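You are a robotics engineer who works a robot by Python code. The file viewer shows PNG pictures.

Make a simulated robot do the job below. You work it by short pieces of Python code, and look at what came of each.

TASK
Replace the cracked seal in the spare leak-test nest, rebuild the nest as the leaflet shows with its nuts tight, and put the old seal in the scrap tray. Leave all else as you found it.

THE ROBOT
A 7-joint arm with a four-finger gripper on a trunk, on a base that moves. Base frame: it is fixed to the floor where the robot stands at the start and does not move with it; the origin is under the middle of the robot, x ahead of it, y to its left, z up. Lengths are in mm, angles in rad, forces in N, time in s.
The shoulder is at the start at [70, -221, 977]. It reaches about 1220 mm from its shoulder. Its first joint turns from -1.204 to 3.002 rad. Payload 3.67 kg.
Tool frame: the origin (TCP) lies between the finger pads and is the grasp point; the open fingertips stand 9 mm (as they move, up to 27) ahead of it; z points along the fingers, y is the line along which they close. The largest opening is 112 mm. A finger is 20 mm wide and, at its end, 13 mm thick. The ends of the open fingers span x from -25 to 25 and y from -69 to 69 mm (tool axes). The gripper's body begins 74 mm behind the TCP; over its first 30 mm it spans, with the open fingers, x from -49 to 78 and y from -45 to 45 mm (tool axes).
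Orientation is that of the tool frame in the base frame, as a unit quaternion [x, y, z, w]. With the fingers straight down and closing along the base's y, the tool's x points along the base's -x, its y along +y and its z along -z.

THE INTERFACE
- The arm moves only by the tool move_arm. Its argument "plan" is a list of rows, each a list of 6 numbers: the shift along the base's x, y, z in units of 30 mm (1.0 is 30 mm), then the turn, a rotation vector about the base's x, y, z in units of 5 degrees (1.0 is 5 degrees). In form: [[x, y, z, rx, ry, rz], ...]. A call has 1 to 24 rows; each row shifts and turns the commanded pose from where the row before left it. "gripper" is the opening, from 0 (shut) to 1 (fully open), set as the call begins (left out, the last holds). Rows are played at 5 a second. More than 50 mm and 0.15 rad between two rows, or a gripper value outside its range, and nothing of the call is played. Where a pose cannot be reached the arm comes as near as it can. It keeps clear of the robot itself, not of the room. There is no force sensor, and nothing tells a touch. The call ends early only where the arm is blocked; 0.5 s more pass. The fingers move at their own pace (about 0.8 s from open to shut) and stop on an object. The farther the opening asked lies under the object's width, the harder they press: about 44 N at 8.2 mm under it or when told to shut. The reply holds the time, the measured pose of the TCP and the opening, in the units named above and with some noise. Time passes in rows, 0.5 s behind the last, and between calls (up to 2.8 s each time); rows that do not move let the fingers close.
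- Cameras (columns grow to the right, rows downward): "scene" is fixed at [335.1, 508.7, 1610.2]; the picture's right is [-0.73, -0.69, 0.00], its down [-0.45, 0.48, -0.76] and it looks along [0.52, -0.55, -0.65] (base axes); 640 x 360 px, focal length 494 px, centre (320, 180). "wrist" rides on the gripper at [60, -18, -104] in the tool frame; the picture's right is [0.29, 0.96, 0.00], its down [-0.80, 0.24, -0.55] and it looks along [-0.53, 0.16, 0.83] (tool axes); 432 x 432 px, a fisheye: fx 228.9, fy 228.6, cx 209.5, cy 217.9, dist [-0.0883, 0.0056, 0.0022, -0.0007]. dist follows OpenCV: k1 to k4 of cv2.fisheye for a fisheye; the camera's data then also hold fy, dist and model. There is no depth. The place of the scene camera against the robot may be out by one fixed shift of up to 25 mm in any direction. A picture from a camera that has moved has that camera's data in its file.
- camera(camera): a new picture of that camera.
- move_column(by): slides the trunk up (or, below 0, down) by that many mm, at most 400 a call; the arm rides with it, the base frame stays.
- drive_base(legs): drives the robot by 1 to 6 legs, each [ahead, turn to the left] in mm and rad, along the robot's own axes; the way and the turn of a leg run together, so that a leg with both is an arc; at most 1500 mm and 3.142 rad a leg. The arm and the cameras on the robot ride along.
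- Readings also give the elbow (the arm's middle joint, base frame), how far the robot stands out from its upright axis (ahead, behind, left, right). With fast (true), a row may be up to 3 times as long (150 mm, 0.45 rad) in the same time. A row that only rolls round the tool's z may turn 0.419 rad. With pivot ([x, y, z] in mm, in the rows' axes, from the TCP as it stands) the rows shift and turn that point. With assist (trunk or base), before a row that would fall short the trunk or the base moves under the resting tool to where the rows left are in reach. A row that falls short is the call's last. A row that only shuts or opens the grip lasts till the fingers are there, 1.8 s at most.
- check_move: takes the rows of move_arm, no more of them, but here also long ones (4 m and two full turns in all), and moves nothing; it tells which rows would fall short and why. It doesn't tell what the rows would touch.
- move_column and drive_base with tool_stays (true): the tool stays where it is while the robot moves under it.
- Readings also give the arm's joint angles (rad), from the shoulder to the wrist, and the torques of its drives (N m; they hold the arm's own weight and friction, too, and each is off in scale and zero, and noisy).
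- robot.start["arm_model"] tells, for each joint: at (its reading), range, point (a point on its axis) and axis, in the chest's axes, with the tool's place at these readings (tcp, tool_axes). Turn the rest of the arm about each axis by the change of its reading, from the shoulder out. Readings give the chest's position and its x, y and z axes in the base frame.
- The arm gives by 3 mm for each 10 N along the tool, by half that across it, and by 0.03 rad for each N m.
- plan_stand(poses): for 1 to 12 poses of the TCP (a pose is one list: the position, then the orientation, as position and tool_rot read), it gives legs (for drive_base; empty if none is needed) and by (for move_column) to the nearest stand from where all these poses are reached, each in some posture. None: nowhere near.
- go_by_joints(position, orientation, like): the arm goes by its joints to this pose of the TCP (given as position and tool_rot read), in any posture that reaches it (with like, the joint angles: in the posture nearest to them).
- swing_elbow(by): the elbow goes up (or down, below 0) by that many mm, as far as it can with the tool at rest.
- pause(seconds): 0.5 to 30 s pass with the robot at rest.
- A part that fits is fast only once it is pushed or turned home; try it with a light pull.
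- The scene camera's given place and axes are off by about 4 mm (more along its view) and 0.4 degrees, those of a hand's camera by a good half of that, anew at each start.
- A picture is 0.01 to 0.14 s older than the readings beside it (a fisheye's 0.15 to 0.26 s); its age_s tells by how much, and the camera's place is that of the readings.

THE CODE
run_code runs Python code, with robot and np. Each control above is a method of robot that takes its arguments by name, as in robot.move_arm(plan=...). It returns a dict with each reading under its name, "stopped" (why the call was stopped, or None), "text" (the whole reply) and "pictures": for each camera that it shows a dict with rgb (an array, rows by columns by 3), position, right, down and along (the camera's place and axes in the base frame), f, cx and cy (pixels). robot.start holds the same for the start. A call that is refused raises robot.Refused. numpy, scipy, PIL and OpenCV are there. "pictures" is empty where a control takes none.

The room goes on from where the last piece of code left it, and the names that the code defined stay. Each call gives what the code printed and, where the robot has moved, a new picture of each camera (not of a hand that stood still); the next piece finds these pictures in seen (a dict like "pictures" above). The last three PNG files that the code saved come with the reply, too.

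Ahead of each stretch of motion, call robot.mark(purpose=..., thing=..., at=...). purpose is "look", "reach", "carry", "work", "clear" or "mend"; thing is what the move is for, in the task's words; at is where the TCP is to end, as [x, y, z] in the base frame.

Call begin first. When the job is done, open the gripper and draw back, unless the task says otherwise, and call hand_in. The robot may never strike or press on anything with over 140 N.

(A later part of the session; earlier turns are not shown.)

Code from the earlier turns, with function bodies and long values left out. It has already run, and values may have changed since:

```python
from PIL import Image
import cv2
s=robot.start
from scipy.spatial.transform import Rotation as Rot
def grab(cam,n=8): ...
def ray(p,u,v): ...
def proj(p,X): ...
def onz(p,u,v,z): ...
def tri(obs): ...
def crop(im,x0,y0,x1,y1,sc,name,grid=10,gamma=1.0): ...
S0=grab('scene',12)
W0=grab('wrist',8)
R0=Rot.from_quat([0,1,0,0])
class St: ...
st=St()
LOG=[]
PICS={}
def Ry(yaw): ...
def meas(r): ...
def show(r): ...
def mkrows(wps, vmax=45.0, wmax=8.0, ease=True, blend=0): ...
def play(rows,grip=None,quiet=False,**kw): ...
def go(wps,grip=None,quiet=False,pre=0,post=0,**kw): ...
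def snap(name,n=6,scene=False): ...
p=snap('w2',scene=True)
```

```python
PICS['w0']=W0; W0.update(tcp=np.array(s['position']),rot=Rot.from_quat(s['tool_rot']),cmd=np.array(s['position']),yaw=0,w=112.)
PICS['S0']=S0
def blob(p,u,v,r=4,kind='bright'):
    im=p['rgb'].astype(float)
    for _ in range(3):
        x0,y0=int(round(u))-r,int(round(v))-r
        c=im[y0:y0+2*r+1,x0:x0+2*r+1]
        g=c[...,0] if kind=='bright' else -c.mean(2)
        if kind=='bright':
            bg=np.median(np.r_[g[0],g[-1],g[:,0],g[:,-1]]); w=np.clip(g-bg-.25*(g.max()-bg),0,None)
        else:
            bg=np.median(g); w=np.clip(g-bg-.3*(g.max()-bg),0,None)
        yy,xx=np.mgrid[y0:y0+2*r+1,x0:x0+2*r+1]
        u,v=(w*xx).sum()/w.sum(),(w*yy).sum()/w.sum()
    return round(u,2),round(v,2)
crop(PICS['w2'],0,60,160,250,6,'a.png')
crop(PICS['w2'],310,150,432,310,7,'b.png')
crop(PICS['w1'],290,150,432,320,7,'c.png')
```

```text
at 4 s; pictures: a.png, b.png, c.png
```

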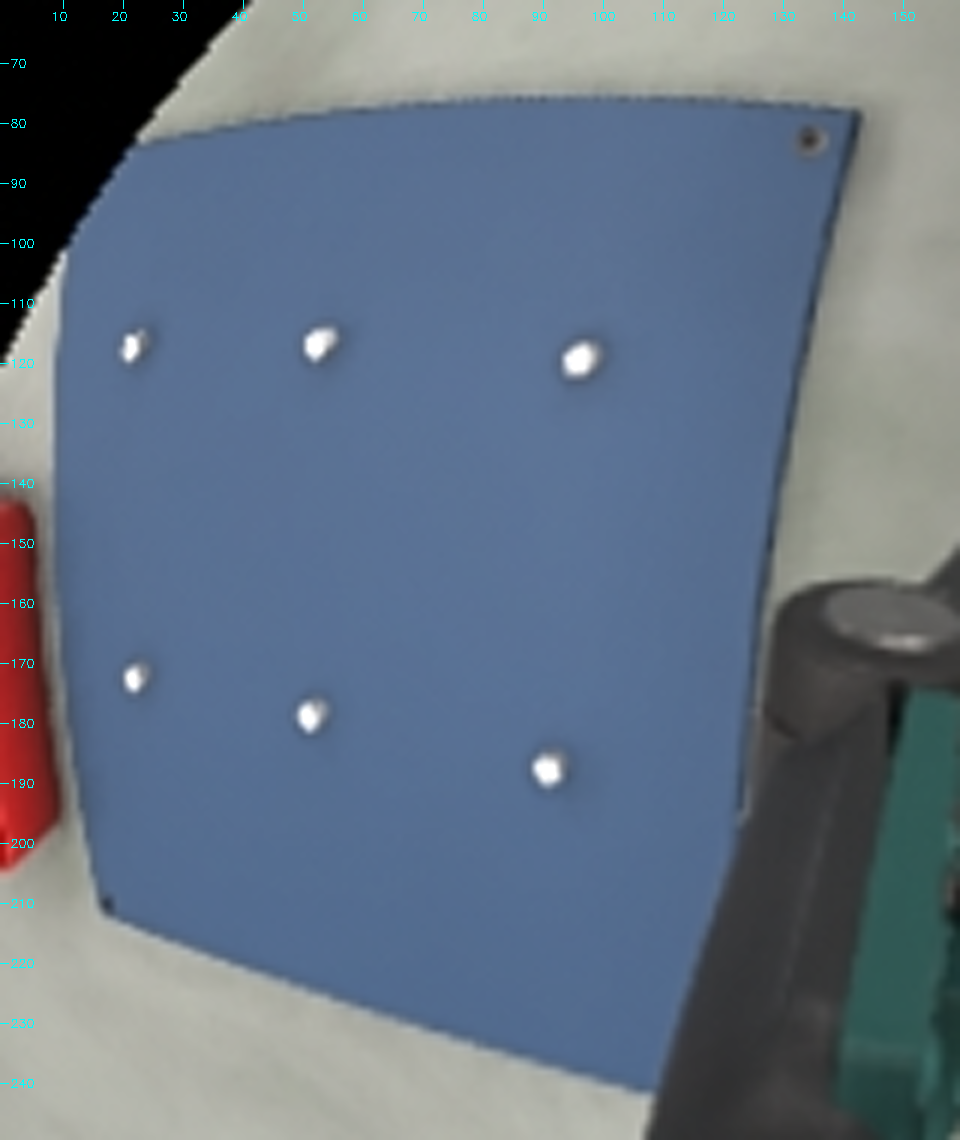

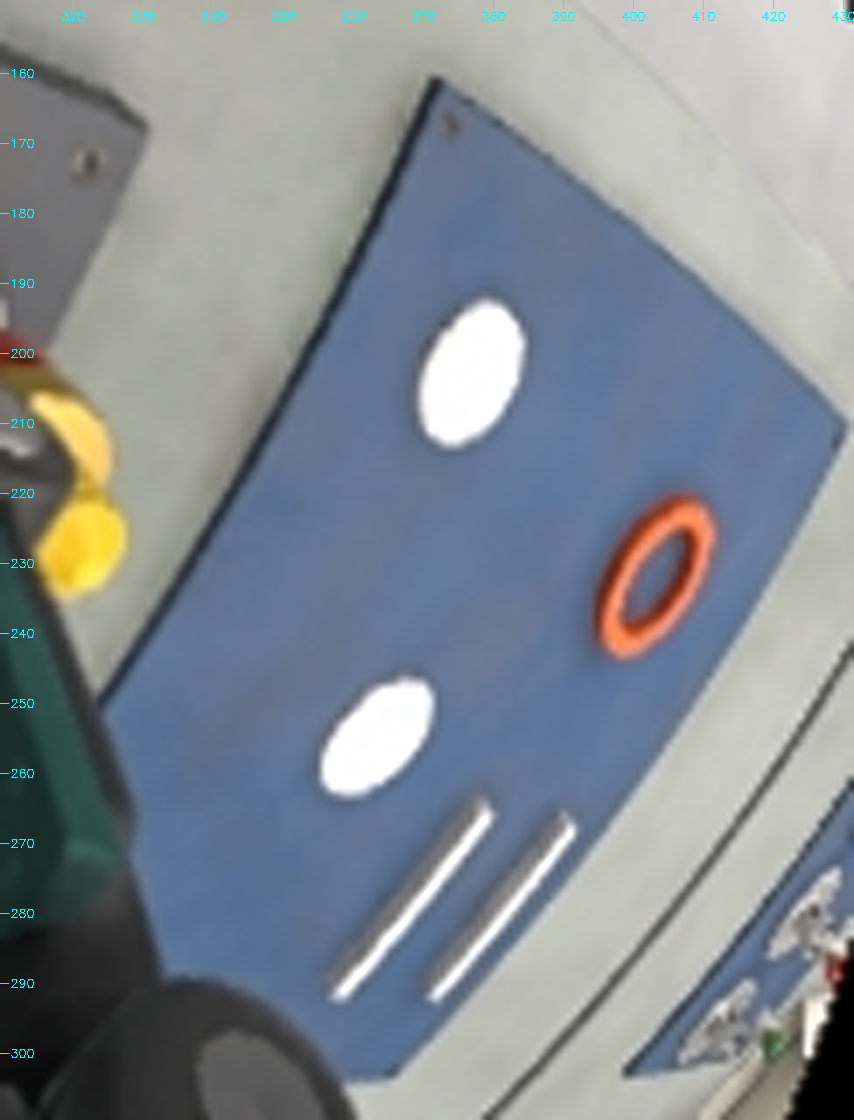

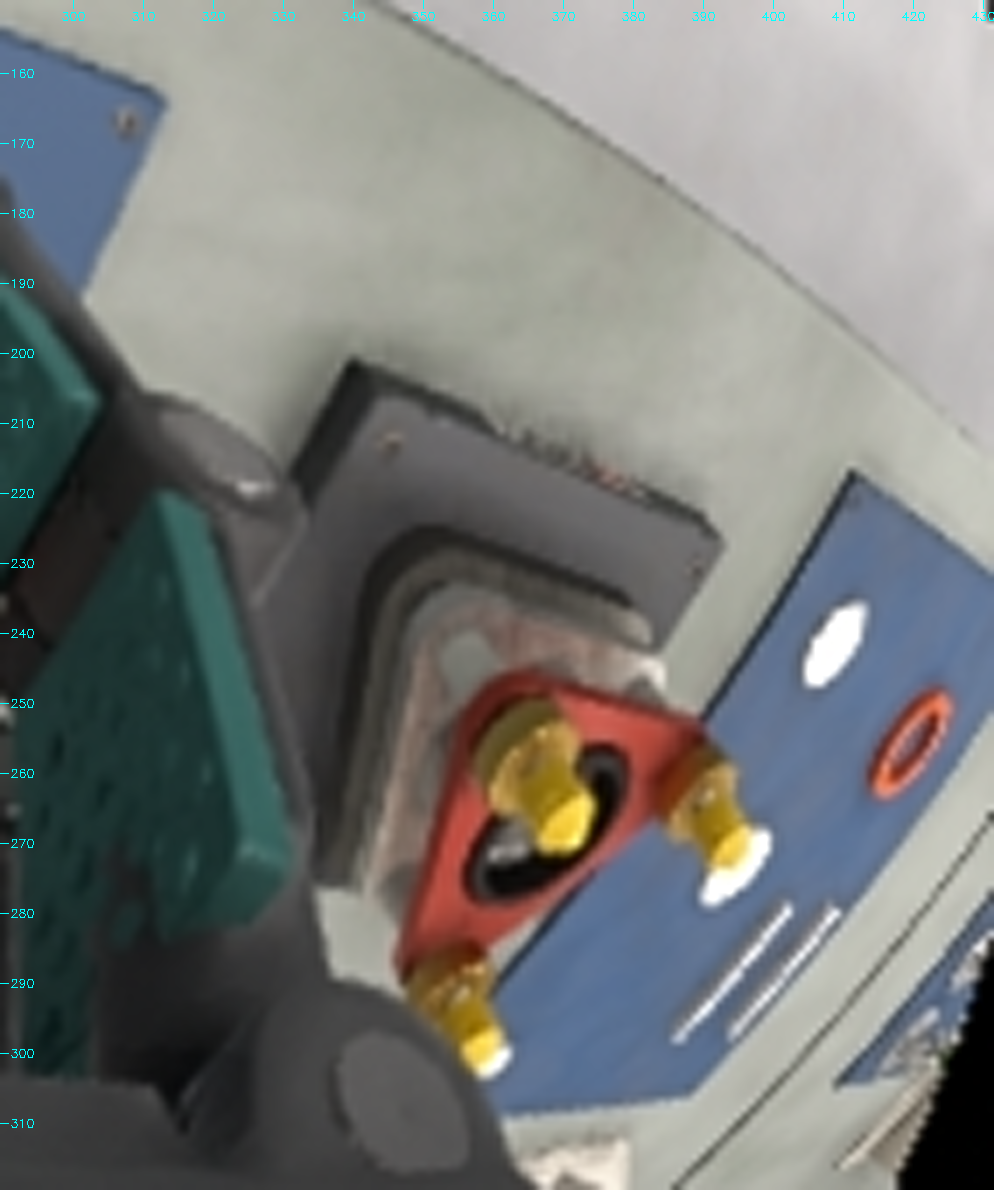

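```python
from scipy.optimize import least_squares
OBS=[] # (view, landmark,u,v,sigma)
def add(view,d,sig=.4):
    for k,(u,v) in d.items():
        OBS[:]=[o for o in OBS if not(o[0]==view and o[1]==k)]
        OBS.append((view,k,u,v,sig))
B=lambda n,u,v,r=4:blob(PICS[n],u,v,r)
add('S0',dict(p1=B('S0',460,132),p2=B('S0',443,147),p3=B('S0',425,162.5),p4=B('S0',497,148.6),p5=B('S0',481,164.3),p6=B('S0',463.5,181),d1=B('S0',263.3,294.7,16),d2=B('S0',331.4,310.3,16)),.3)
add('S0',dict(ms1=(474.8,203),ms2=(525,150.7),ms3=(381,155),ms4=(436.2,113.3),bs1=(432.3,214),bs2=(386.5,258.3),ls1=(372.3,310.5),cA=(415.5,180.8),cB=(387.3,205),cC=(368.3,174.8)),.5)
add('w2',dict(p1=B('w2',22,172.5),p2=B('w2',51.5,179),p3=B('w2',91,187.5,5),p4=B('w2',21.5,117),p5=B('w2',53,116.7,5),p6=B('w2',96,119,5),d2=B('w2',377,203,13),d1=B('w2',363.3,255,11)),.3)
add('w2',dict(ms1=(134.2,82.7),ms4=(17.5,210),bs1=(207,133.8),bs2=(322.2,172.7),ls1=(374.2,167.2),cA=(233.3,205.5),cB=(321.3,227.8),cC=(246.5,277)),.5)
add('w1',dict(p5=B('w1',215.5,176,5),p2=B('w1',197.5,234,5),d2=B('w1',408.7,241.7,7)),.3)
add('w1',dict(ms1=(307.5,166.8),ms2=(135,119.5),ms3=(248.5,282),bs1=(345.3,212.8),bs2=(389.5,230.5),cA=(370,267),cB=(394,270.5),cC=(358.5,300)),.5)
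add('w0',dict(p1=B('w0',284.7,283.4)),.3)
add('w0',dict(cA=(399.8,296),cB=(410.7,295),cC=(389.3,313)),.8)
FOB=[('w2',25,1,262,162),('w2',5,1,250.5,189),('w2',-5,1,243.5,204),('w2',-25,1,234.5,226),('w2',25,-1,189,141.5),
('w1',25,1,273,168),('w1',5,1,260.5,193.5),('w1',-5,1,254.5,207.5),('w1',-25,1,244,229),('w1',25,-1,176,140),
('w0',25,1,315.5,192),('w0',5,1,302,215),('w0',25,-1,125,136.5),('w0',5,-1,120,169),('w0',-5,-1,117.5,185),('w0',-25,-1,116.5,207)]
for n in ['w0','w1','w2']:
    p=PICS[n];Ri=p['rot'].inv()
    print(n,Ri.apply(p['position']-p['tcp']),Ri.apply(p['right']),Ri.apply(p['along']))
    for f in FOB:
        if f[0]==n:
            o=Ri.apply(p['position']-p['tcp']);d=Ri.apply(ray(p,f[3],f[4]))
            print('  ',f[1:3],'on y:',o+d*(f[2]*p['w']/2-o[1])/d[1],'on x:',o+d*(f[1]-o[0])/d[0])
```

```text
w0 [  59.3  -18.2 -102.6] [0.29 0.96 0.  ] [-0.53  0.16  0.83]
   (25, 1) on y: [25.31 56.    5.34] on x: [25.   56.68  6.33]
   (5, 1) on y: [ 7.83 56.    6.55] on x: [ 5.   60.08 12.55]
   (25, -1) on y: [ 22.42 -56.    15.32] on x: [ 25.   -53.35   7.06]
   (5, -1) on y: [  1.97 -56.    15.37] on x: [  5.   -54.     9.14]
   (-5, -1) on y: [ -8.23 -56.    14.03] on x: [ -5.   -54.19   8.45]
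   (-25, -1) on y: [-25.61 -56.    16.02] on x: [-25.   -55.73  15.16]
w1 [  58.97  -18.14 -102.98] [ 0.29  0.96 -0.  ] [-0.53  0.16  0.83]
   (25, 1) on y: [26.22 29.8  16.18] on x: [25.   31.58 20.61]
   (5, 1) on y: [ 7.61 29.8  18.05] on x: [ 5.   32.23 24.19]
   (-5, 1) on y: [-2.49 29.8  17.48] on x: [-5.   31.76 22.39]
   (-25, 1) on y: [-20.41  29.8   18.14] on x: [-25.    32.57  25.15]
   (25, -1) on y: [ 14.19 -29.8   57.33] on x: [ 25.   -26.98  18.64]
w2 [  59.87  -18.72 -103.28] [0.29 0.96 0.  ] [-0.53  0.16  0.83]
   (25, 1) on y: [27.9  22.25 18.75] on x: [25.   25.97 29.82]
   (5, 1) on y: [ 9.23 22.25 19.13] on x: [ 5.   25.67 29.34]
   (-5, 1) on y: [-2.41 22.25 20.15] on x: [-5.   23.95 25.27]
   (-25, 1) on y: [-19.25  22.25  18.92] on x: [-25.    25.23  27.79]
   (25, -1) on y: [  1.05 -22.25 115.3 ] on x: [ 25.   -20.81  26.3 ]
at 4 s; pictures: none, as the robot has not moved
```

```python
def camR(p):
    M=np.stack([p['right'],p['down'],p['along']],1); U,_,V=np.linalg.svd(M); return Rot.from_matrix(U@V)
MNT=[]  # camera-in-tool samples from the noisy readings
def addmnt(r):
    if 'wrist' in r.get('pictures',{}):
        p=r['pictures']['wrist'];Ri=Rot.from_quat(r['tool_rot']).inv()
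        MNT.append((Ri.apply(p['position']-np.array(r['position'])),Ri*camR(p)))
for n in ['w0','w1','w2']:
    p=PICS[n];Ri=p['rot'].inv();MNT.append((Ri.apply(p['position']-p['tcp']),Ri*camR(p)))
print(st.last['pictures']['wrist']['position'],PICS['w2']['position'], st.last['pictures'].keys())
def mount(): return np.mean([m[0] for m in MNT],0),Rot.concatenate([m[1] for m in MNT]).mean()
def toolpose(p):
    t,R=mount(); Rt=camR(p)*R.inv(); return p['position']-Rt.apply(t),Rt
CAL=dict(w=np.zeros(6),s=np.zeros(6)); LM={}
def fix(p,c=None):
    if isinstance(p,str): p=PICS[p]
    q=dict(p); R=camR(p)
    if p.get('model')=='fisheye':
        c=CAL['w'] if c is None else c
        q['position']=p['position']+R.apply(c[:3]); R=R*Rot.from_rotvec(c[3:6],degrees=True)
    else:
        c=CAL['s'] if c is None else c
        q['position']=p['position']+c[:3]; R=R*Rot.from_rotvec(c[3:6],degrees=True)
    M=R.as_matrix(); q['right'],q['down'],q['along']=M[:,0],M[:,1],M[:,2]
    return q
def BA(usef=True,verbose=True):
    names=sorted({o[1] for o in OBS}); names=[n for n in names if sum(o[1]==n for o in OBS)>=2]
    X0=np.array([tri([(fix(o[0]),o[2],o[3]) for o in OBS if o[1]==n])[0] for n in names])
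    views=sorted({o[0] for o in OBS}|{f[0] for f in FOB}); fv=sorted({f[0] for f in FOB})
    TP={v:toolpose(PICS[v]) for v in fv}
    byv={v:[o for o in OBS if o[0]==v and o[1] in names] for v in views}
    def res(x,det=False):
        cw,cs=x[:6],x[6:12]; fx=x[12:15]; tz=x[15:15+len(fv)]; X=x[15+len(fv):].reshape(-1,3)
        out=[cw[:3]/2.3,cw[3:]/.25,cs[:3]/15,cs[3:]/.4,fx/1.0]; D=[]
        for v in views:
            P=fix(v,cw if PICS[v].get('model') else cs); ob=byv[v]
            if ob:
                e=proj(P,X[[names.index(o[1]) for o in ob]])-np.array([o[2:4] for o in ob])
                out.append((e/np.array([o[4] for o in ob])[:,None]).ravel()); D+=[(v,o[1],ee) for o,ee in zip(ob,e)]
            if v in fv:
                ff=[f for f in FOB if f[0]==v]; t,R=TP[v]
                Q=np.array([[f[1]+np.sign(f[1])*(fx[0] if abs(f[1])>10 else fx[1]),f[2]*(PICS[v]['w']/2+fx[2]),tz[fv.index(v)]] for f in ff])
                e=proj(P,t+R.apply(Q))-np.array([f[3:5] for f in ff]); out.append(e.ravel()/(1.0 if usef else 100)); D+=[(v,f[1:3],ee) for f,ee in zip(ff,e)]
        return D if det else np.concatenate(out)
    x0=np.r_[CAL['w'],CAL['s'],0,0,0,[20]*len(fv),X0.ravel()]
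    sol=least_squares(res,x0,loss='soft_l1',f_scale=2); x=sol.x
    sd=np.sqrt(np.diag(np.linalg.pinv(sol.jac.T@sol.jac)))
    CAL['w'],CAL['s']=x[:6],x[6:12]
    print('wrist',x[:6],'sd',sd[:6],'\nscene',x[6:12],'\nfx',x[12:15],'tips',[(v,PICS[v]['w'],round(z,1)) for v,z in zip(fv,x[15:])],'cost',sol.cost,len(sol.fun))
    for i,n in enumerate(names):
        k=15+len(fv)+3*i; LM[n]=x[k:k+3]
        if verbose: print(n,LM[n],'sd',sd[k:k+3])
    for v,n,e in res(x,True):
        if np.abs(e).max()>1.0: print('  res',v,n,e)
BA(False,False); BA()
```

```text
Traceback (most recent call last):
  File "code9", line 11, in <module>
    print(st.last['pictures']['wrist']['position'],PICS['w2']['position'], st.last['pictures'].keys())
          ~~~~~~~~~~~~~~~~~~~^^^^^^^^^
KeyError: 'wrist'
at 4 s; pictures: none, as the robot has not moved
```

```python
def mount(): return np.mean([m[0] for m in MNT],0),Rot.concatenate([m[1] for m in MNT]).mean()
def toolpose(p):
    t,R=mount(); Rt=camR(p)*R.inv(); return p['position']-Rt.apply(t),Rt
CAL=dict(w=np.zeros(6),s=np.zeros(6)); LM={}
def fix(p,c=None):
    if isinstance(p,str): p=PICS[p]
    q=dict(p); R=camR(p)
    if p.get('model')=='fisheye':
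        c=CAL['w'] if c is None else c
        q['position']=p['position']+R.apply(c[:3]); R=R*Rot.from_rotvec(c[3:6],degrees=True)
    else:
        c=CAL['s'] if c is None else c
        q['position']=p['position']+c[:3]; R=R*Rot.from_rotvec(c[3:6],degrees=True)
    M=R.as_matrix(); q['right'],q['down'],q['along']=M[:,0],M[:,1],M[:,2]
    return q
def BA(usef=True,verbose=True):
    names=sorted({o[1] for o in OBS}); names=[n for n in names if sum(o[1]==n for o in OBS)>=2]
    X0=np.array([tri([(fix(o[0]),o[2],o[3]) for o in OBS if o[1]==n])[0] for n in names])
    views=sorted({o[0] for o in OBS}|{f[0] for f in FOB}); fv=sorted({f[0] for f in FOB})
    TP={v:toolpose(PICS[v]) for v in fv}
    byv={v:[o for o in OBS if o[0]==v and o[1] in names] for v in views}
    def res(x,det=False):
        cw,cs=x[:6],x[6:12]; fx=x[12:15]; tz=x[15:15+len(fv)]; X=x[15+len(fv):].reshape(-1,3)
        out=[cw[:3]/2.3,cw[3:]/.25,cs[:3]/15,cs[3:]/.4,fx/1.0]; D=[]
        for v in views:
            P=fix(v,cw if PICS[v].get('model') else cs); ob=byv[v]
            if ob:
                e=proj(P,X[[names.index(o[1]) for o in ob]])-np.array([o[2:4] for o in ob])
                out.append((e/np.array([o[4] for o in ob])[:,None]).ravel()); D+=[(v,o[1],ee) for o,ee in zip(ob,e)]
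            if v in fv:
                ff=[f for f in FOB if f[0]==v]; t,R=TP[v]
                Q=np.array([[f[1]+np.sign(f[1])*(fx[0] if abs(f[1])>10 else fx[1]),f[2]*(PICS[v]['w']/2+fx[2]),tz[fv.index(v)]] for f in ff])
                e=proj(P,t+R.apply(Q))-np.array([f[3:5] for f in ff]); out.append(e.ravel()/(1.0 if usef else 100)); D+=[(v,f[1:3],ee) for f,ee in zip(ff,e)]
        return D if det else np.concatenate(out)
    x0=np.r_[CAL['w'],CAL['s'],0,0,0,[20]*len(fv),X0.ravel()]
    sol=least_squares(res,x0,loss='soft_l1',f_scale=2); x=sol.x
    sd=np.sqrt(np.diag(np.linalg.pinv(sol.jac.T@sol.jac)))
    CAL['w'],CAL['s']=x[:6],x[6:12]
    print('wrist',x[:6],'sd',sd[:6],'\nscene',x[6:12],'\nfx',x[12:15],'tips',[(v,PICS[v]['w'],round(z,1)) for v,z in zip(fv,x[15:])],'cost',sol.cost,len(sol.fun))
    for i,n in enumerate(names):
        k=15+len(fv)+3*i; LM[n]=x[k:k+3]
        if verbose: print(n,LM[n],'sd',sd[k:k+3])
    for v,n,e in res(x,True):
        if np.abs(e).max()>1.0 and (usef or isinstance(n,str)): print('  res',v,n,e)
print(mount()[0],mount()[1].as_matrix(),[ (m[1]*mount()[1].inv()).as_rotvec(degrees=True) for m in MNT])
BA(False,False); BA()
```

```text
[  59.38  -18.35 -102.95] [[ 0.29 -0.8  -0.53]
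 [ 0.96  0.24  0.16]
 [ 0.   -0.55  0.83]] [array([ 0.02, -0.  ,  0.11]), array([-0.08, -0.06, -0.03]), array([ 0.06,  0.06, -0.08])]
wrist [ 0.01  0.02 -0.23 -0.01  0.28 -0.17] sd [2.25 2.27 2.28 0.2  0.15 0.09] 
scene [ 4.82  1.93 -7.88 -0.02 -0.46  0.05] 
fx [-0.  0.  0.] tips [('w0', 112.0, np.float64(9.9)), ('w1', 59.6, np.float64(22.1)), ('w2', 44.5, np.float64(23.5))] cost 18.96939721227195 145
  res w0 cC [-0.16  1.04]
  res w1 cC [-1.77 -0.66]
wrist [-2.59 -0.13 -0.35 -0.05  0.22 -0.17] sd [0.42 1.46 1.96 0.2  0.14 0.08] 
scene [ 5.4   0.45 -8.07  0.02 -0.43  0.05] 
fx [-0.96  0.6   0.25] tips [('w0', 112.0, np.float64(8.8)), ('w1', 59.6, np.float64(23.8)), ('w2', 44.5, np.float64(25.1))] cost 30.726654219916924 145
bs1 [ 667.5  -156.85  897.53] sd [1.09 0.62 2.63]
bs2 [662.87  -1.94 898.72] sd [1.16 1.03 2.8 ]
cA [ 698.89 -124.12  988.45] sd [1.04 0.56 2.56]
cB [695.23 -33.63 989.77] sd [1.09 1.02 2.62]
cC [775.96 -78.98 988.88] sd [1.48 0.88 2.7 ]
d1 [774.63 202.98 888.95] sd [1.54 1.85 3.04]
d2 [666.74 144.87 889.09] sd [1.18 1.53 2.91]
ls1 [616.02  96.82 887.02] sd [1.22 1.43 2.97]
ms1 [ 626.8  -258.16  884.41] sd [1.1  0.69 2.51]
ms2 [ 634.24 -502.02  882.55] sd [1.32 1.13 3.3 ]
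ms3 [ 870.78 -250.91  885.69] sd [1.73 1.11 2.87]
ms4 [ 880.86 -498.22  879.58] sd [5.89 8.33 6.8 ]
p1 [ 785.22 -456.37  886.42] sd [1.14 1.12 2.53]
p2 [ 782.69 -375.6   887.49] sd [1.17 0.72 2.54]
p3 [ 779.24 -294.98  888.78] sd [1.7  1.47 3.17]
p4 [ 685.04 -458.68  886.64] sd [1.82 5.31 5.14]
p5 [ 682.42 -378.11  887.34] sd [1.09 0.62 2.45]
p6 [ 679.24 -296.96  890.33] sd [1.16 1.36 3.09]
  res w0 cC [-0.11  1.04]
  res w0 (5, 1) [-0.23  1.3 ]
  res w0 (5, -1) [ 0.19 -2.17]
  res w0 (-25, -1) [-0.88  3.25]
  res w1 cC [-1.77 -0.66]
  res w2 (25, 1) [-0.97  1.62]
at 4 s; pictures: none, as the robot has not moved
```

```python
def snap(name,n=6,scene=False):
    ps=[robot.camera(camera='wrist') for _ in range(n)]
    p=dict(ps[-1]['pictures']['wrist']); p['rgb']=np.mean([q['pictures']['wrist']['rgb'].astype(float) for q in ps],0).round().astype(np.uint8)
    p['tcp']=np.array(st.last['position']); p['rot']=Rot.from_quat(st.last['tool_rot']); p['cmd']=st.p.copy(); p['yaw']=st.yaw; p['w']=st.last['grip_width']
    Ri=p['rot'].inv();MNT.append((Ri.apply(p['position']-p['tcp']),Ri*camR(p)))
    PICS[name]=p
    if scene: PICS['S'+name]=grab('scene',n)
    t,R=toolpose(p); print(name,'tool(cam)',t,'-cmd',t-st.p,'rot',(R*st.R.inv()).as_rotvec(degrees=True))
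    return p
robot.mark(purpose='reach',thing='yellow cap',at=[706,-124,1003])
r=go([706,-124,1024,0],grip=36)
p=snap('w3',scene=True)
crop(p,150,110,290,250,8,'a.png',grid=10)
crop(PICS['Sw3'],350,140,450,250,9,'b.png',grid=10)
```

```text
t 5.1 cmd [ 706. -124. 1024.] yaw 0.0 dp [-1.   3.6 -0.5] drot [ 0.    0.23 -0.11] w 35.6 q7 0.003 tq [32.89, 11.42, -2.6, -13.76, 0.15, 0.06, 0.06] 
w3 tool(cam) [ 705.54 -121.34 1024.24] -cmd [-0.46  2.66  0.24] rot [-0.1   0.21 -0.07]
at 5 s; pictures: scene, wrist, a.png, b.png
```

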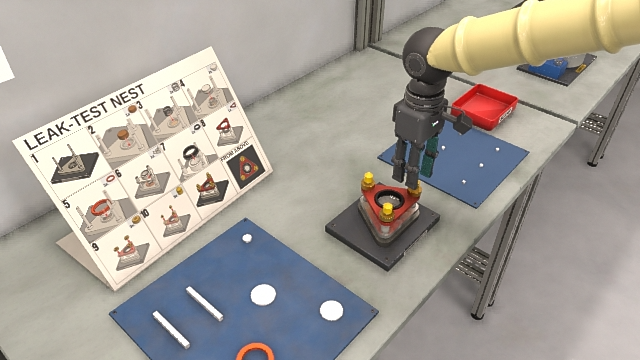

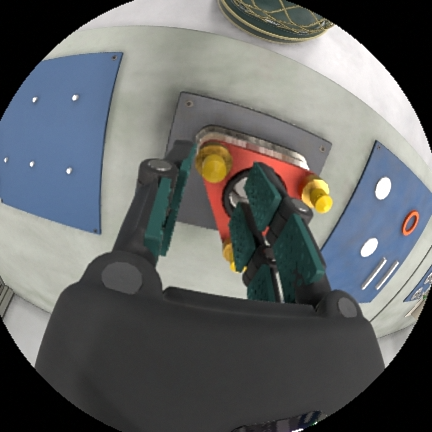

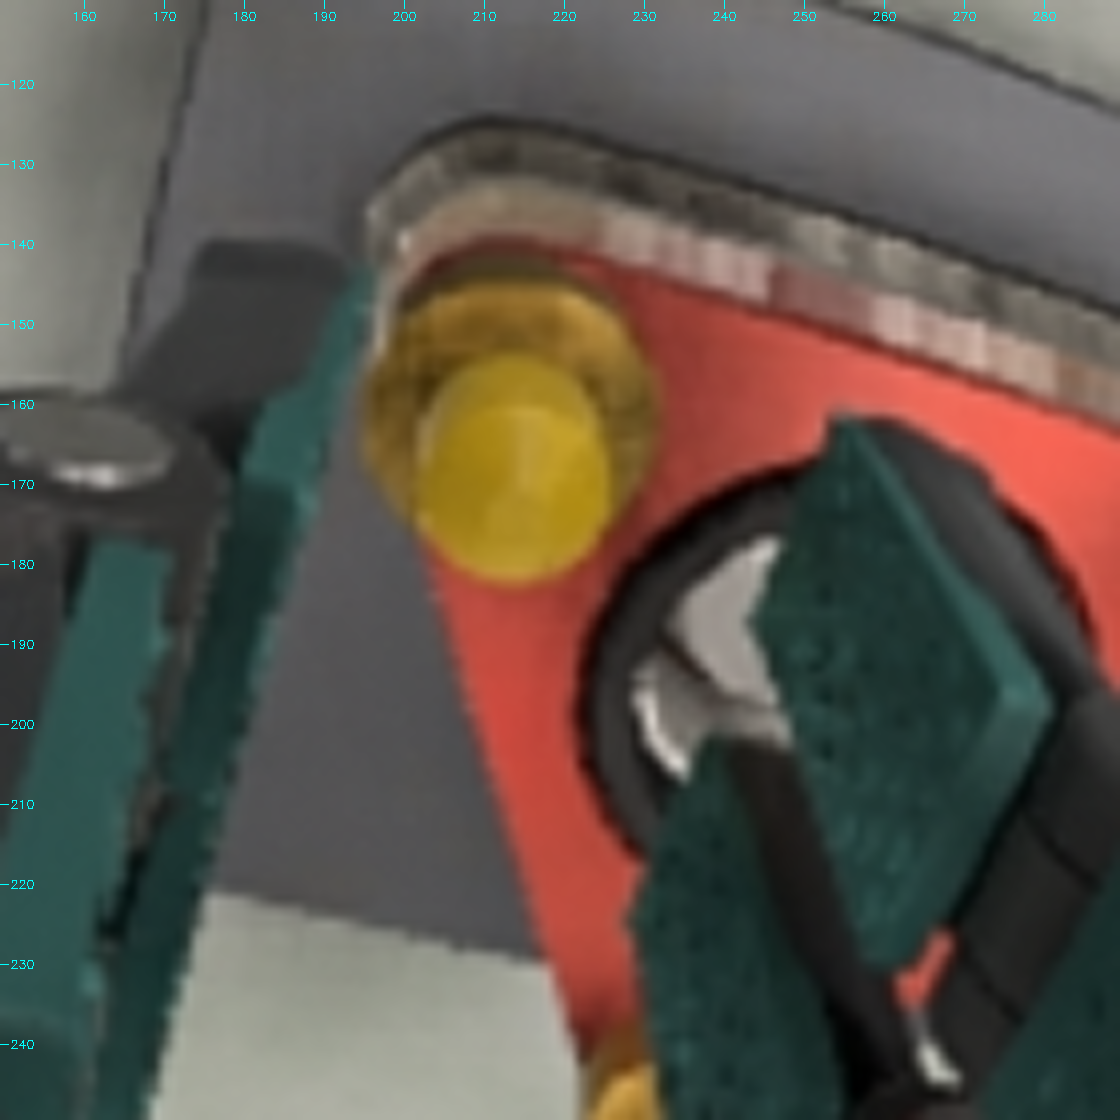

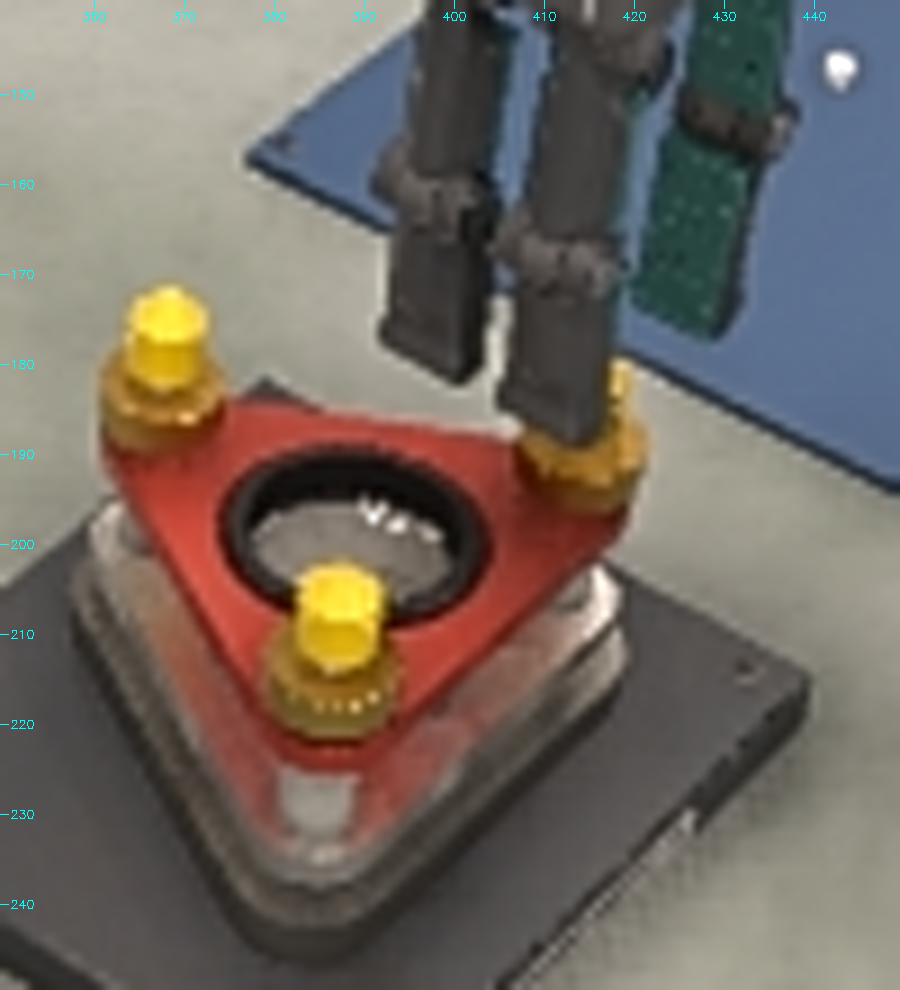

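```python
for n in ['w0','w1','w2','w3']:
    t,R=toolpose(PICS[n]);print(n,t-PICS[n]['cmd'],(R*R0.inv()).as_rotvec(degrees=True))
for l in LOG: print(l[2]['text'])
def auto(view,names,r=5,sig=.3):
    d={}
    for n in names:
        u,v=proj(fix(view),LM[n])[0]; k='dark' if n[1]=='s' else 'bright'
        rr=2 if k=='dark' else (14 if n[0]=='d' else r)
        uu,vv=blob(PICS[view],u,v,rr,k); print(n,round(uu-u,1),round(vv-v,1),end='; '); d[n]=(uu,vv)
    add(view,d,sig); print()
auto('w3',['p2','p3','p5','p6','d1','d2','ms1','ms3','bs1','bs2','ls1'])
crop(PICS['w3'],270,130,350,230,10,'a.png')
```

```text
w0 [-0.06  0.32 -0.6 ] [ 0.02  0.   -0.13]
w1 [-0.58  1.01 -0.94] [-0.23  0.06 -0.1 ]
w2 [-1.6   1.12 -0.6 ] [-0.03  0.18 -0.05]
w3 [-0.46  2.66  0.24] [-0.1   0.21 -0.07]
time_s: 2.1
position: [629.1, -399.7, 1064.2]
tool_rot: [0.001, 1.0, -0.003, -0.001]
grip_width: 59.6
joint angles: [2.826, -0.192, -0.543, 1.843, 0.349, -1.138, -0.632]
joint torques: [30.55, 0.98, -5.44, -14.0, 0.28, -0.07, 0.0]
elbow: [261.4, -141.7, 1456.0]
joints allow a turn about the tool's z of: [0.349, -2.793]
trunk travel left (down, up): [-425.0, 415.0]
robot x, y, heading: [-4.1, -1.4, -0.002]
stands out: [696.0, 280.0, 300.0, 463.0]
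chest position: [-0.4, -0.8, 977.7]
chest axes: [[1.0, -0.0001, -0.0002], [0.0001, 1.0, 0.0003], [0.0002, -0.0003, 1.0]]
time_s: 4.0
position: [674.2, -148.8, 1044.4]
tool_rot: [0.001, 1.0, 0.0, -0.001]
grip_width: 44.5
joint angles: [2.885, -0.195, -0.026, 1.813, 0.22, -1.084, -0.079]
joint torques: [30.88, 11.11, -3.43, -14.23, 0.24, 0.09, 0.05]
elbow: [238.2, -118.8, 1458.0]
joints allow a turn about the tool's z of: [0.175, -3.84]
trunk travel left (down, up): [-425.0, 415.0]
robot x, y, heading: [-4.1, -1.4, -0.002]
stands out: [729.0, 280.0, 300.0, 300.0]
chest position: [-1.2, 0.4, 976.0]
chest axes: [[1.0, -0.0001, -0.0002], [0.0001, 1.0, 0.0002], [0.0002, -0.0002, 1.0]]
time_s: 5.1
position: [705.0, -120.4, 1023.5]
tool_rot: [0.001, 1.0, 0.0, -0.002]
grip_width: 35.6
joint angles: [2.812, -0.18, 0.031, 1.749, 0.182, -1.065, 0.003]
joint torques: [32.89, 11.42, -2.6, -13.76, 0.15, 0.06, 0.06]
elbow: [271.6, -126.0, 1449.5]
joints allow a turn about the tool's z of: [0.349, -4.014]
trunk travel left (down, up): [-425.0, 415.0]
robot x, y, heading: [-4.1, -1.4, -0.002]
stands out: [757.0, 280.0, 300.0, 300.0]
chest position: [-1.4, 0.7, 976.5]
chest axes: [[1.0, 0.0, 0.0], [0.0, 1.0, -0.0001], [0.0, 0.0001, 1.0]]
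p2 -1.2 0.5; p3 -1.2 0.9; p5 -1.4 0.7; p6 -1.5 1.1; d1 -0.7 -0.2; d2 -0.9 -0.1; ms1 -1.3 0.6; ms3 -0.7 0.3; bs1 -1.4 0.9; bs2 -0.6 0.7; ls1 -0.8 0.3;
at 5 s; pictures: a.png
```

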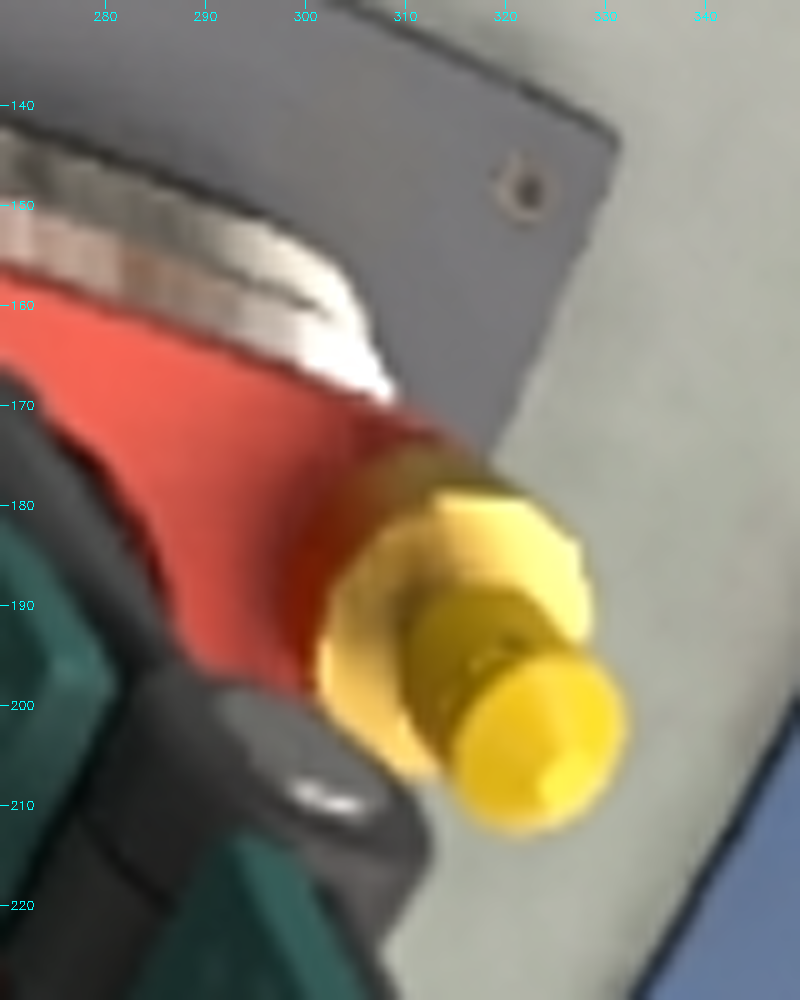

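```python
r=robot.camera(camera='wrist');print({k:v for k,v in r.items() if k!='pictures'},{k:v for k,v in r['pictures']['wrist'].items() if k!='rgb'})
print({k:v for k,v in seen['wrist'].items() if k!='rgb'})
print(PICS['w3']['position'],PICS['w3']['along'])
p=snap('w3b')
auto('w3b',['p2','p3','p5','p6','d1','d2','ms1','ms3','bs1','bs2','ls1'])
for sg in (1,-1):
    print(robot.check_move(plan=[[0,0,0,0,0,sg*3]]*22)['text'])
```

```text
{'stopped': None, 'text': 'taken', 'taken': ''} {'position': array([ 646.7, -139.7, 1127.7]), 'right': array([-0.29,  0.96, -0.  ]), 'down': array([0.8 , 0.24, 0.55]), 'along': array([ 0.53,  0.16, -0.83]), 'f': 228.9, 'cx': 209.5, 'cy': 217.9, 'fy': 228.6, 'dist': array([-0.09,  0.01,  0.  , -0.  ]), 'model': 'fisheye', 'age_s': 0.214}
{'position': array([ 646.7, -139.7, 1127.7]), 'right': array([-0.29,  0.96, -0.  ]), 'down': array([0.8 , 0.24, 0.55]), 'along': array([ 0.53,  0.16, -0.83]), 'f': 228.9, 'cx': 209.5, 'cy': 217.9, 'fy': 228.6, 'dist': array([-0.09,  0.01,  0.  , -0.  ]), 'model': 'fisheye', 'age_s': 0.214}
[ 646.7 -139.7 1127.7] [ 0.53  0.16 -0.83]
w3b tool(cam) [ 705.43 -121.16 1024.09] -cmd [-0.57  2.84  0.09] rot [-0.08  0.22 -0.08]
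p2 -1.2 0.6; p3 -1.3 0.9; p5 -1.5 0.7; p6 -1.5 1.1; d1 -0.7 -0.2; d2 -0.9 -0.1; ms1 -1.3 0.6; ms3 -0.7 0.4; bs1 -1.3 0.9; bs2 -0.6 0.7; ls1 -0.8 0.3; 
would fall short: row 17, 18, 19, 20, 21, 22 (row 17: joint 6, 7 at its end (1 is at the shoulder); short by 2.0 mm and 0.279 rad; another posture of the arm reaches the last pose; with assist the robot looks for a place from which the rows are in reach)
would fall short: row 13, 14, 15, 16, 17, 18, 19, 20, 21, 22 (row 13: the arm would meet the robot's body; short by 0.0 mm and 0.297 rad; another posture of the arm reaches the last pose; with assist the robot looks for a place from which the rows are in reach)
at 5 s; pictures: scene, wrist
```

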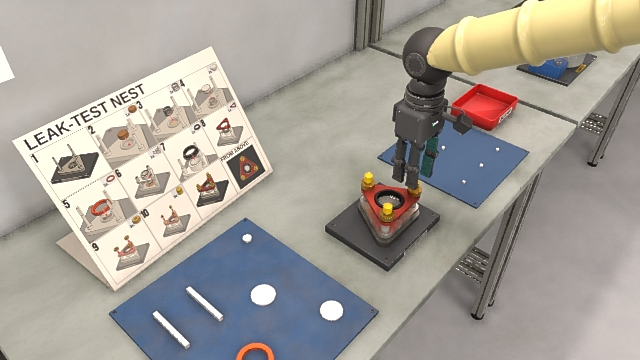

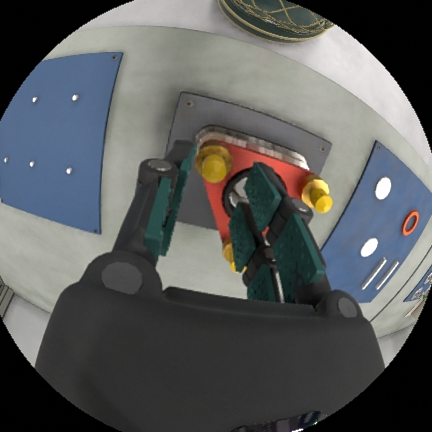

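```python
print(robot.check_move(plan=[[0,0,0,0,0,-1.5]]*24)['text'])
print(robot.check_move(plan=[[0,0,0,0,0,-.5]]*24))
OBS[:]=[o for o in OBS if o[0]!='w3b']
add('w3',dict(cA=(213.6,171.0),cB=(323.4,203.8)),.5)
FOB+=[('w3',25,1,255,161.5),('w3',5,1,243,187),('w3',-5,1,237.5,202),('w3',-25,1,227.8,223.5),('w3',25,-1,196,143)]
BA()
def circ(p,c,r,n=60):
    a=np.linspace(0,2*np.pi,n); return proj(p,np.c_[c[0]+r*np.cos(a),c[1]+r*np.sin(a),c[2]+0*a])
def overlay(view,box,sc,name,curves,gamma=1.0):
    x0,y0,x1,y1=box; crop(PICS[view],x0,y0,x1,y1,sc,name,gamma=gamma); im=np.array(Image.open(name))
    cols=[(0,255,255),(255,0,255),(0,255,0),(255,255,255),(0,0,255)]
    for i,c in enumerate(curves):
        for q in ((np.array(c)-[x0,y0]+.5)*sc): 
            if np.all(np.abs(q)<5000): cv2.circle(im,(int(q[0]),int(q[1])),1,cols[i%5],-1)
    Image.fromarray(im).save(name)
def stack(view,n):
    P=fix(view);c=LM[n]
    return [circ(P,c+[0,0,-dz],r,40) for dz,r in [(0,7.8),(17,7.8),(19,13.5),(30,13.5)]]
overlay('w3',(180,125,250,195),14,'a.png',stack('w3','cA'))
overlay('w3',(280,155,350,225),14,'b.png',stack('w3','cB'))
overlay('S0',(355,165,430,230),14,'c.png',stack('S0','cA')+stack('S0','cB')+stack('S0','cC'))
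```

```text
every row is in reach
{'stopped': None, 'text': 'every row is in reach', 'every row is in reach': '', 'pictures': {}}
wrist [-1.09 -0.78 -1.   -0.46 -0.12 -0.23] sd [0.36 1.47 2.01 0.22 0.12 0.09] 
scene [  5.65   4.91 -13.36   0.46  -0.28   0.11] 
fx [-0.9   0.62  0.18] tips [('w0', 112.0, np.float64(7.8)), ('w1', 59.6, np.float64(22.5)), ('w2', 44.5, np.float64(23.8)), ('w3', 35.6, np.float64(24.0))] cost 62.54747608116869 181
bs1 [ 669.14 -157.38  898.1 ] sd [0.92 0.43 2.62]
bs2 [664.77  -1.95 898.71] sd [0.91 0.79 2.71]
cA [ 699.53 -123.23  988.69] sd [0.87 0.4  2.6 ]
cB [696.31 -33.56 989.64] sd [0.89 0.87 2.61]
cC [776.75 -78.58 989.75] sd [1.28 0.79 2.71]
d1 [776.63 202.35 888.58] sd [1.21 1.52 2.88]
d2 [668.82 144.41 888.2 ] sd [0.98 1.26 2.76]
ls1 [618.27  96.45 885.94] sd [0.97 1.18 2.76]
ms1 [ 628.04 -258.58  885.56] sd [1.   0.59 2.5 ]
ms2 [ 634.6  -501.25  885.89] sd [1.32 1.12 3.29]
ms3 [ 871.76 -251.91  888.62] sd [1.36 0.78 2.82]
ms4 [ 881.13 -498.81  883.23] sd [5.69 8.12 6.64]
p1 [ 786.01 -457.42  888.71] sd [1.11 1.   2.63]
p2 [ 783.13 -376.02  890.62] sd [1.09 0.64 2.61]
p3 [ 780.31 -295.66  891.17] sd [1.57 1.54 3.26]
p4 [ 683.84 -453.38  893.19] sd [1.84 5.27 5.08]
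p5 [ 683.09 -378.32  889.85] sd [1.05 0.56 2.52]
p6 [ 680.39 -297.45  891.9 ] sd [1.08 1.49 3.12]
  res w0 cA [1.23 0.57]
  res w0 (5, 1) [-0.3   1.29]
  res w0 (5, -1) [ 0.14 -2.16]
  res w0 (-25, -1) [-0.7   3.08]
  res w1 cC [-1.58 -0.72]
  res w2 bs1 [-1.03  0.38]
  res w2 cB [-1.12  0.34]
  res w2 (25, 1) [-0.93  1.53]
at 5 s; pictures: scene, wrist, a.png, b.png, c.png
```

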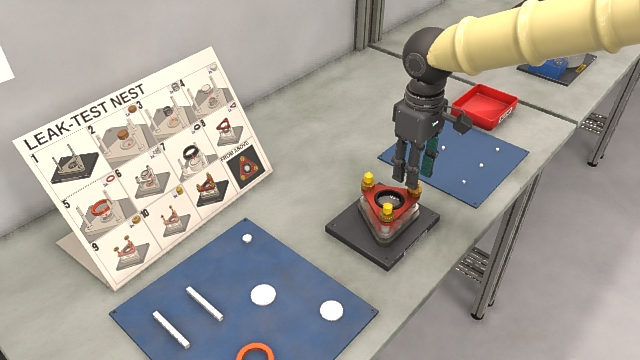

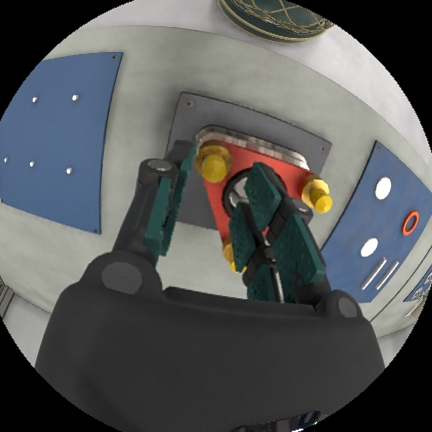

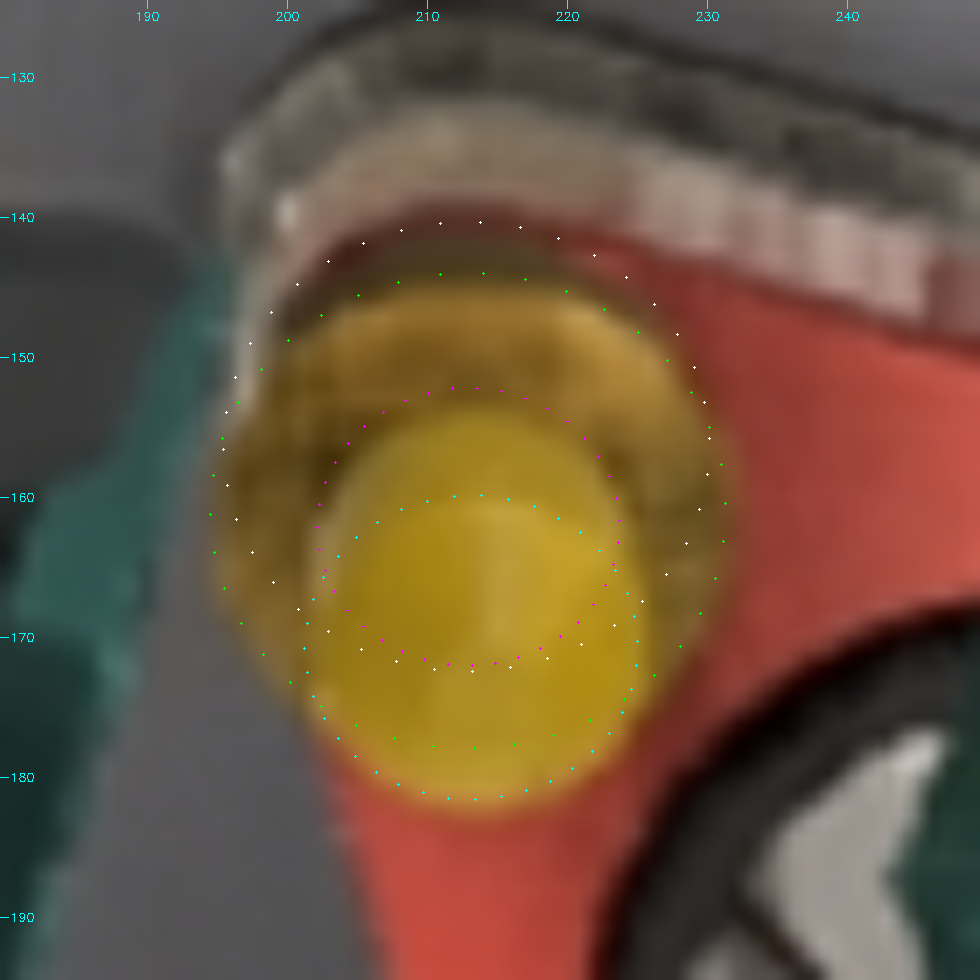

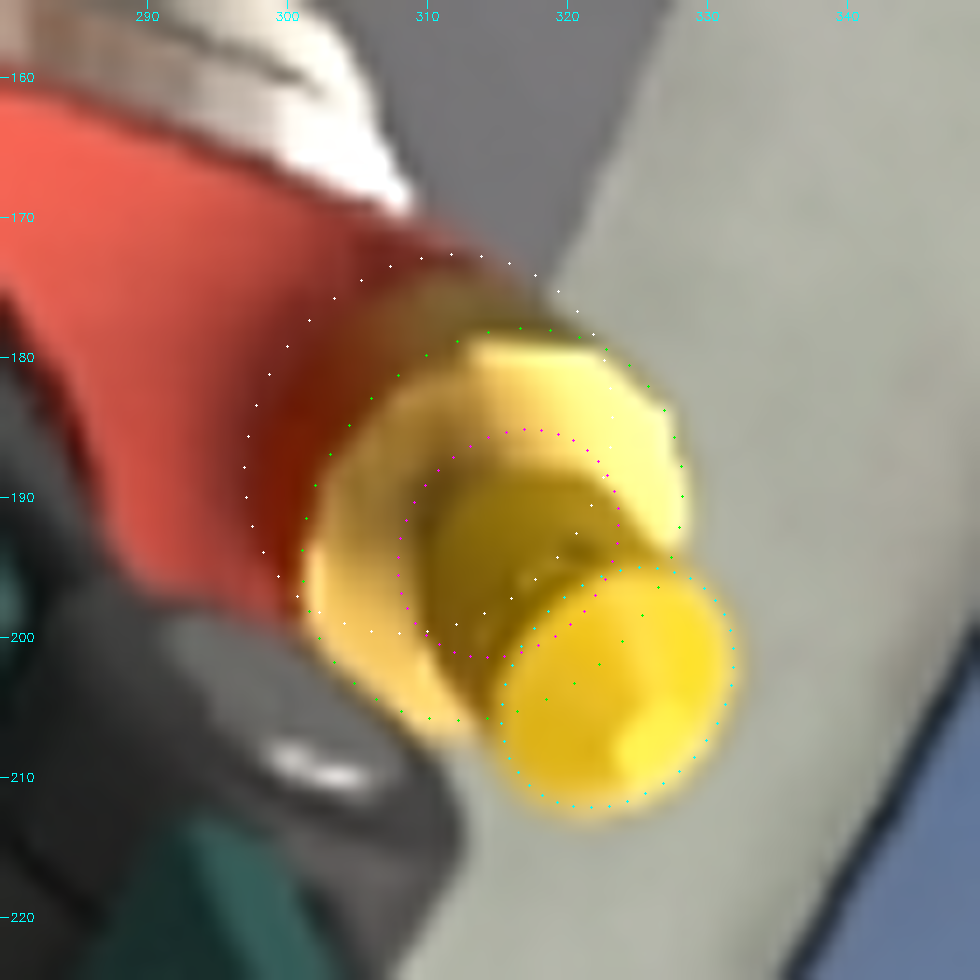

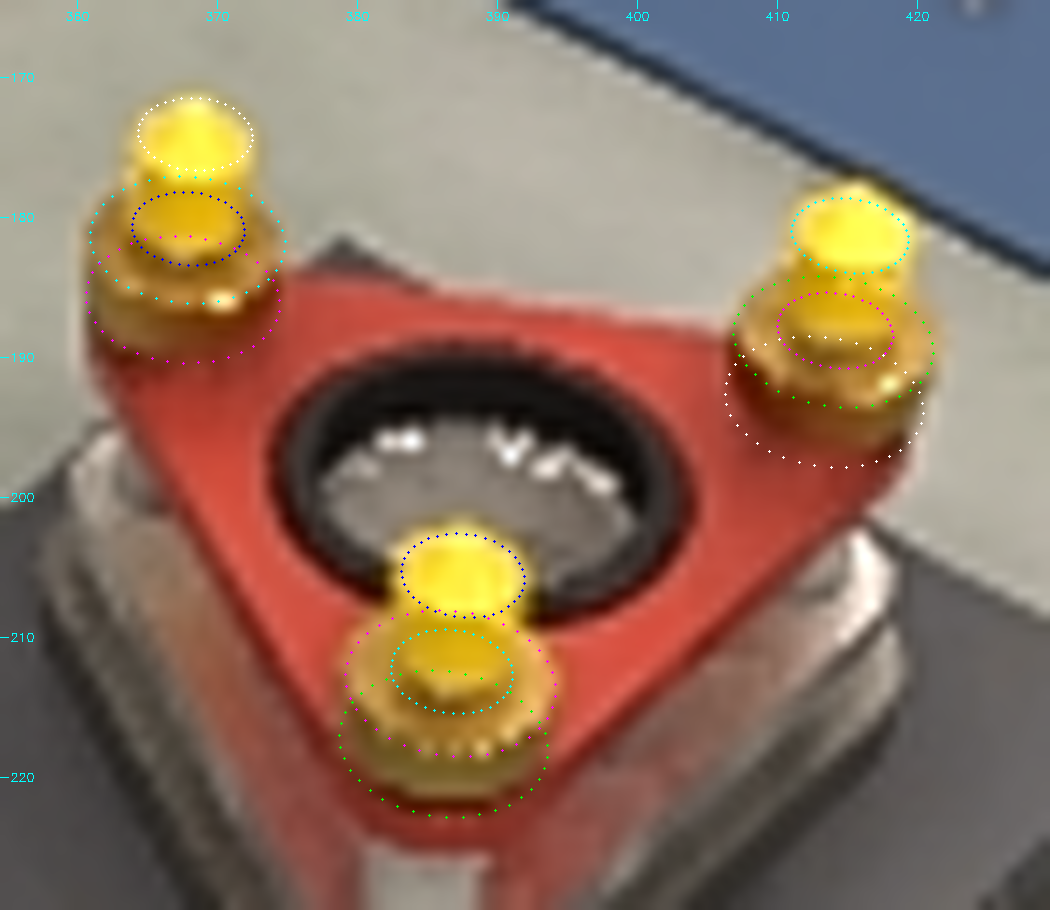

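```python
robot.mark(purpose='reach',thing='yellow cap',at=[700,-123,1002])
r=go([[701,-124.5,1016,0],[700,-124.8,1002,0]],post=1,vmax=15)
p=snap('w4',scene=True)
auto('w4',['p2','p3','p5','p6','d1','d2','ms1','ms3','bs1','bs2','ls1'])
overlay('w4',(160,130,270,240),9,'a.png',stack('w4','cA'))
print(r['text'])
```

```text
t 6.1 cmd [ 700.  -124.8 1002. ] yaw 0.0 dp [ 0.1  1.3 -0.2] drot [ 0.11  0.11 -0.11] w 35.6 q7 -0.002 tq [33.36, 10.74, -2.11, -13.59, 0.08, 0.01, 0.0] 
w4 tool(cam) [ 699.8  -122.62 1001.96] -cmd [-0.2   2.18 -0.04] rot [ 0.07  0.16 -0.13]
p2 -0.5 -1.3; p3 -0.5 -1.3; p5 -0.2 -1.4; p6 0.2 -1.5; d1 0.4 -0.5; d2 0.0 -1.0; ms1 0.6 -1.8; ms3 -0.1 -1.4; bs1 0.6 -1.7; bs2 0.3 -1.5; ls1 -0.4 -1.3; 
time_s: 6.1
position: [700.1, -123.5, 1001.8]
tool_rot: [0.001, 1.0, 0.001, -0.001]
grip_width: 35.6
joint angles: [2.803, -0.18, 0.035, 1.785, 0.183, -1.016, -0.002]
joint torques: [33.36, 10.74, -2.11, -13.59, 0.08, 0.01, 0.0]
elbow: [275.1, -129.5, 1446.6]
joints allow a turn about the tool's z of: [0.349, -4.014]
trunk travel left (down, up): [-425.0, 415.0]
robot x, y, heading: [-4.1, -1.4, -0.002]
stands out: [753.0, 280.0, 300.0, 300.0]
chest position: [-1.3, 0.5, 976.4]
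chest axes: [[1.0, 0.0, -0.0001], [0.0, 1.0, 0.0001], [0.0001, -0.0001, 1.0]]
at 6 s; pictures: scene, wrist, a.png
```

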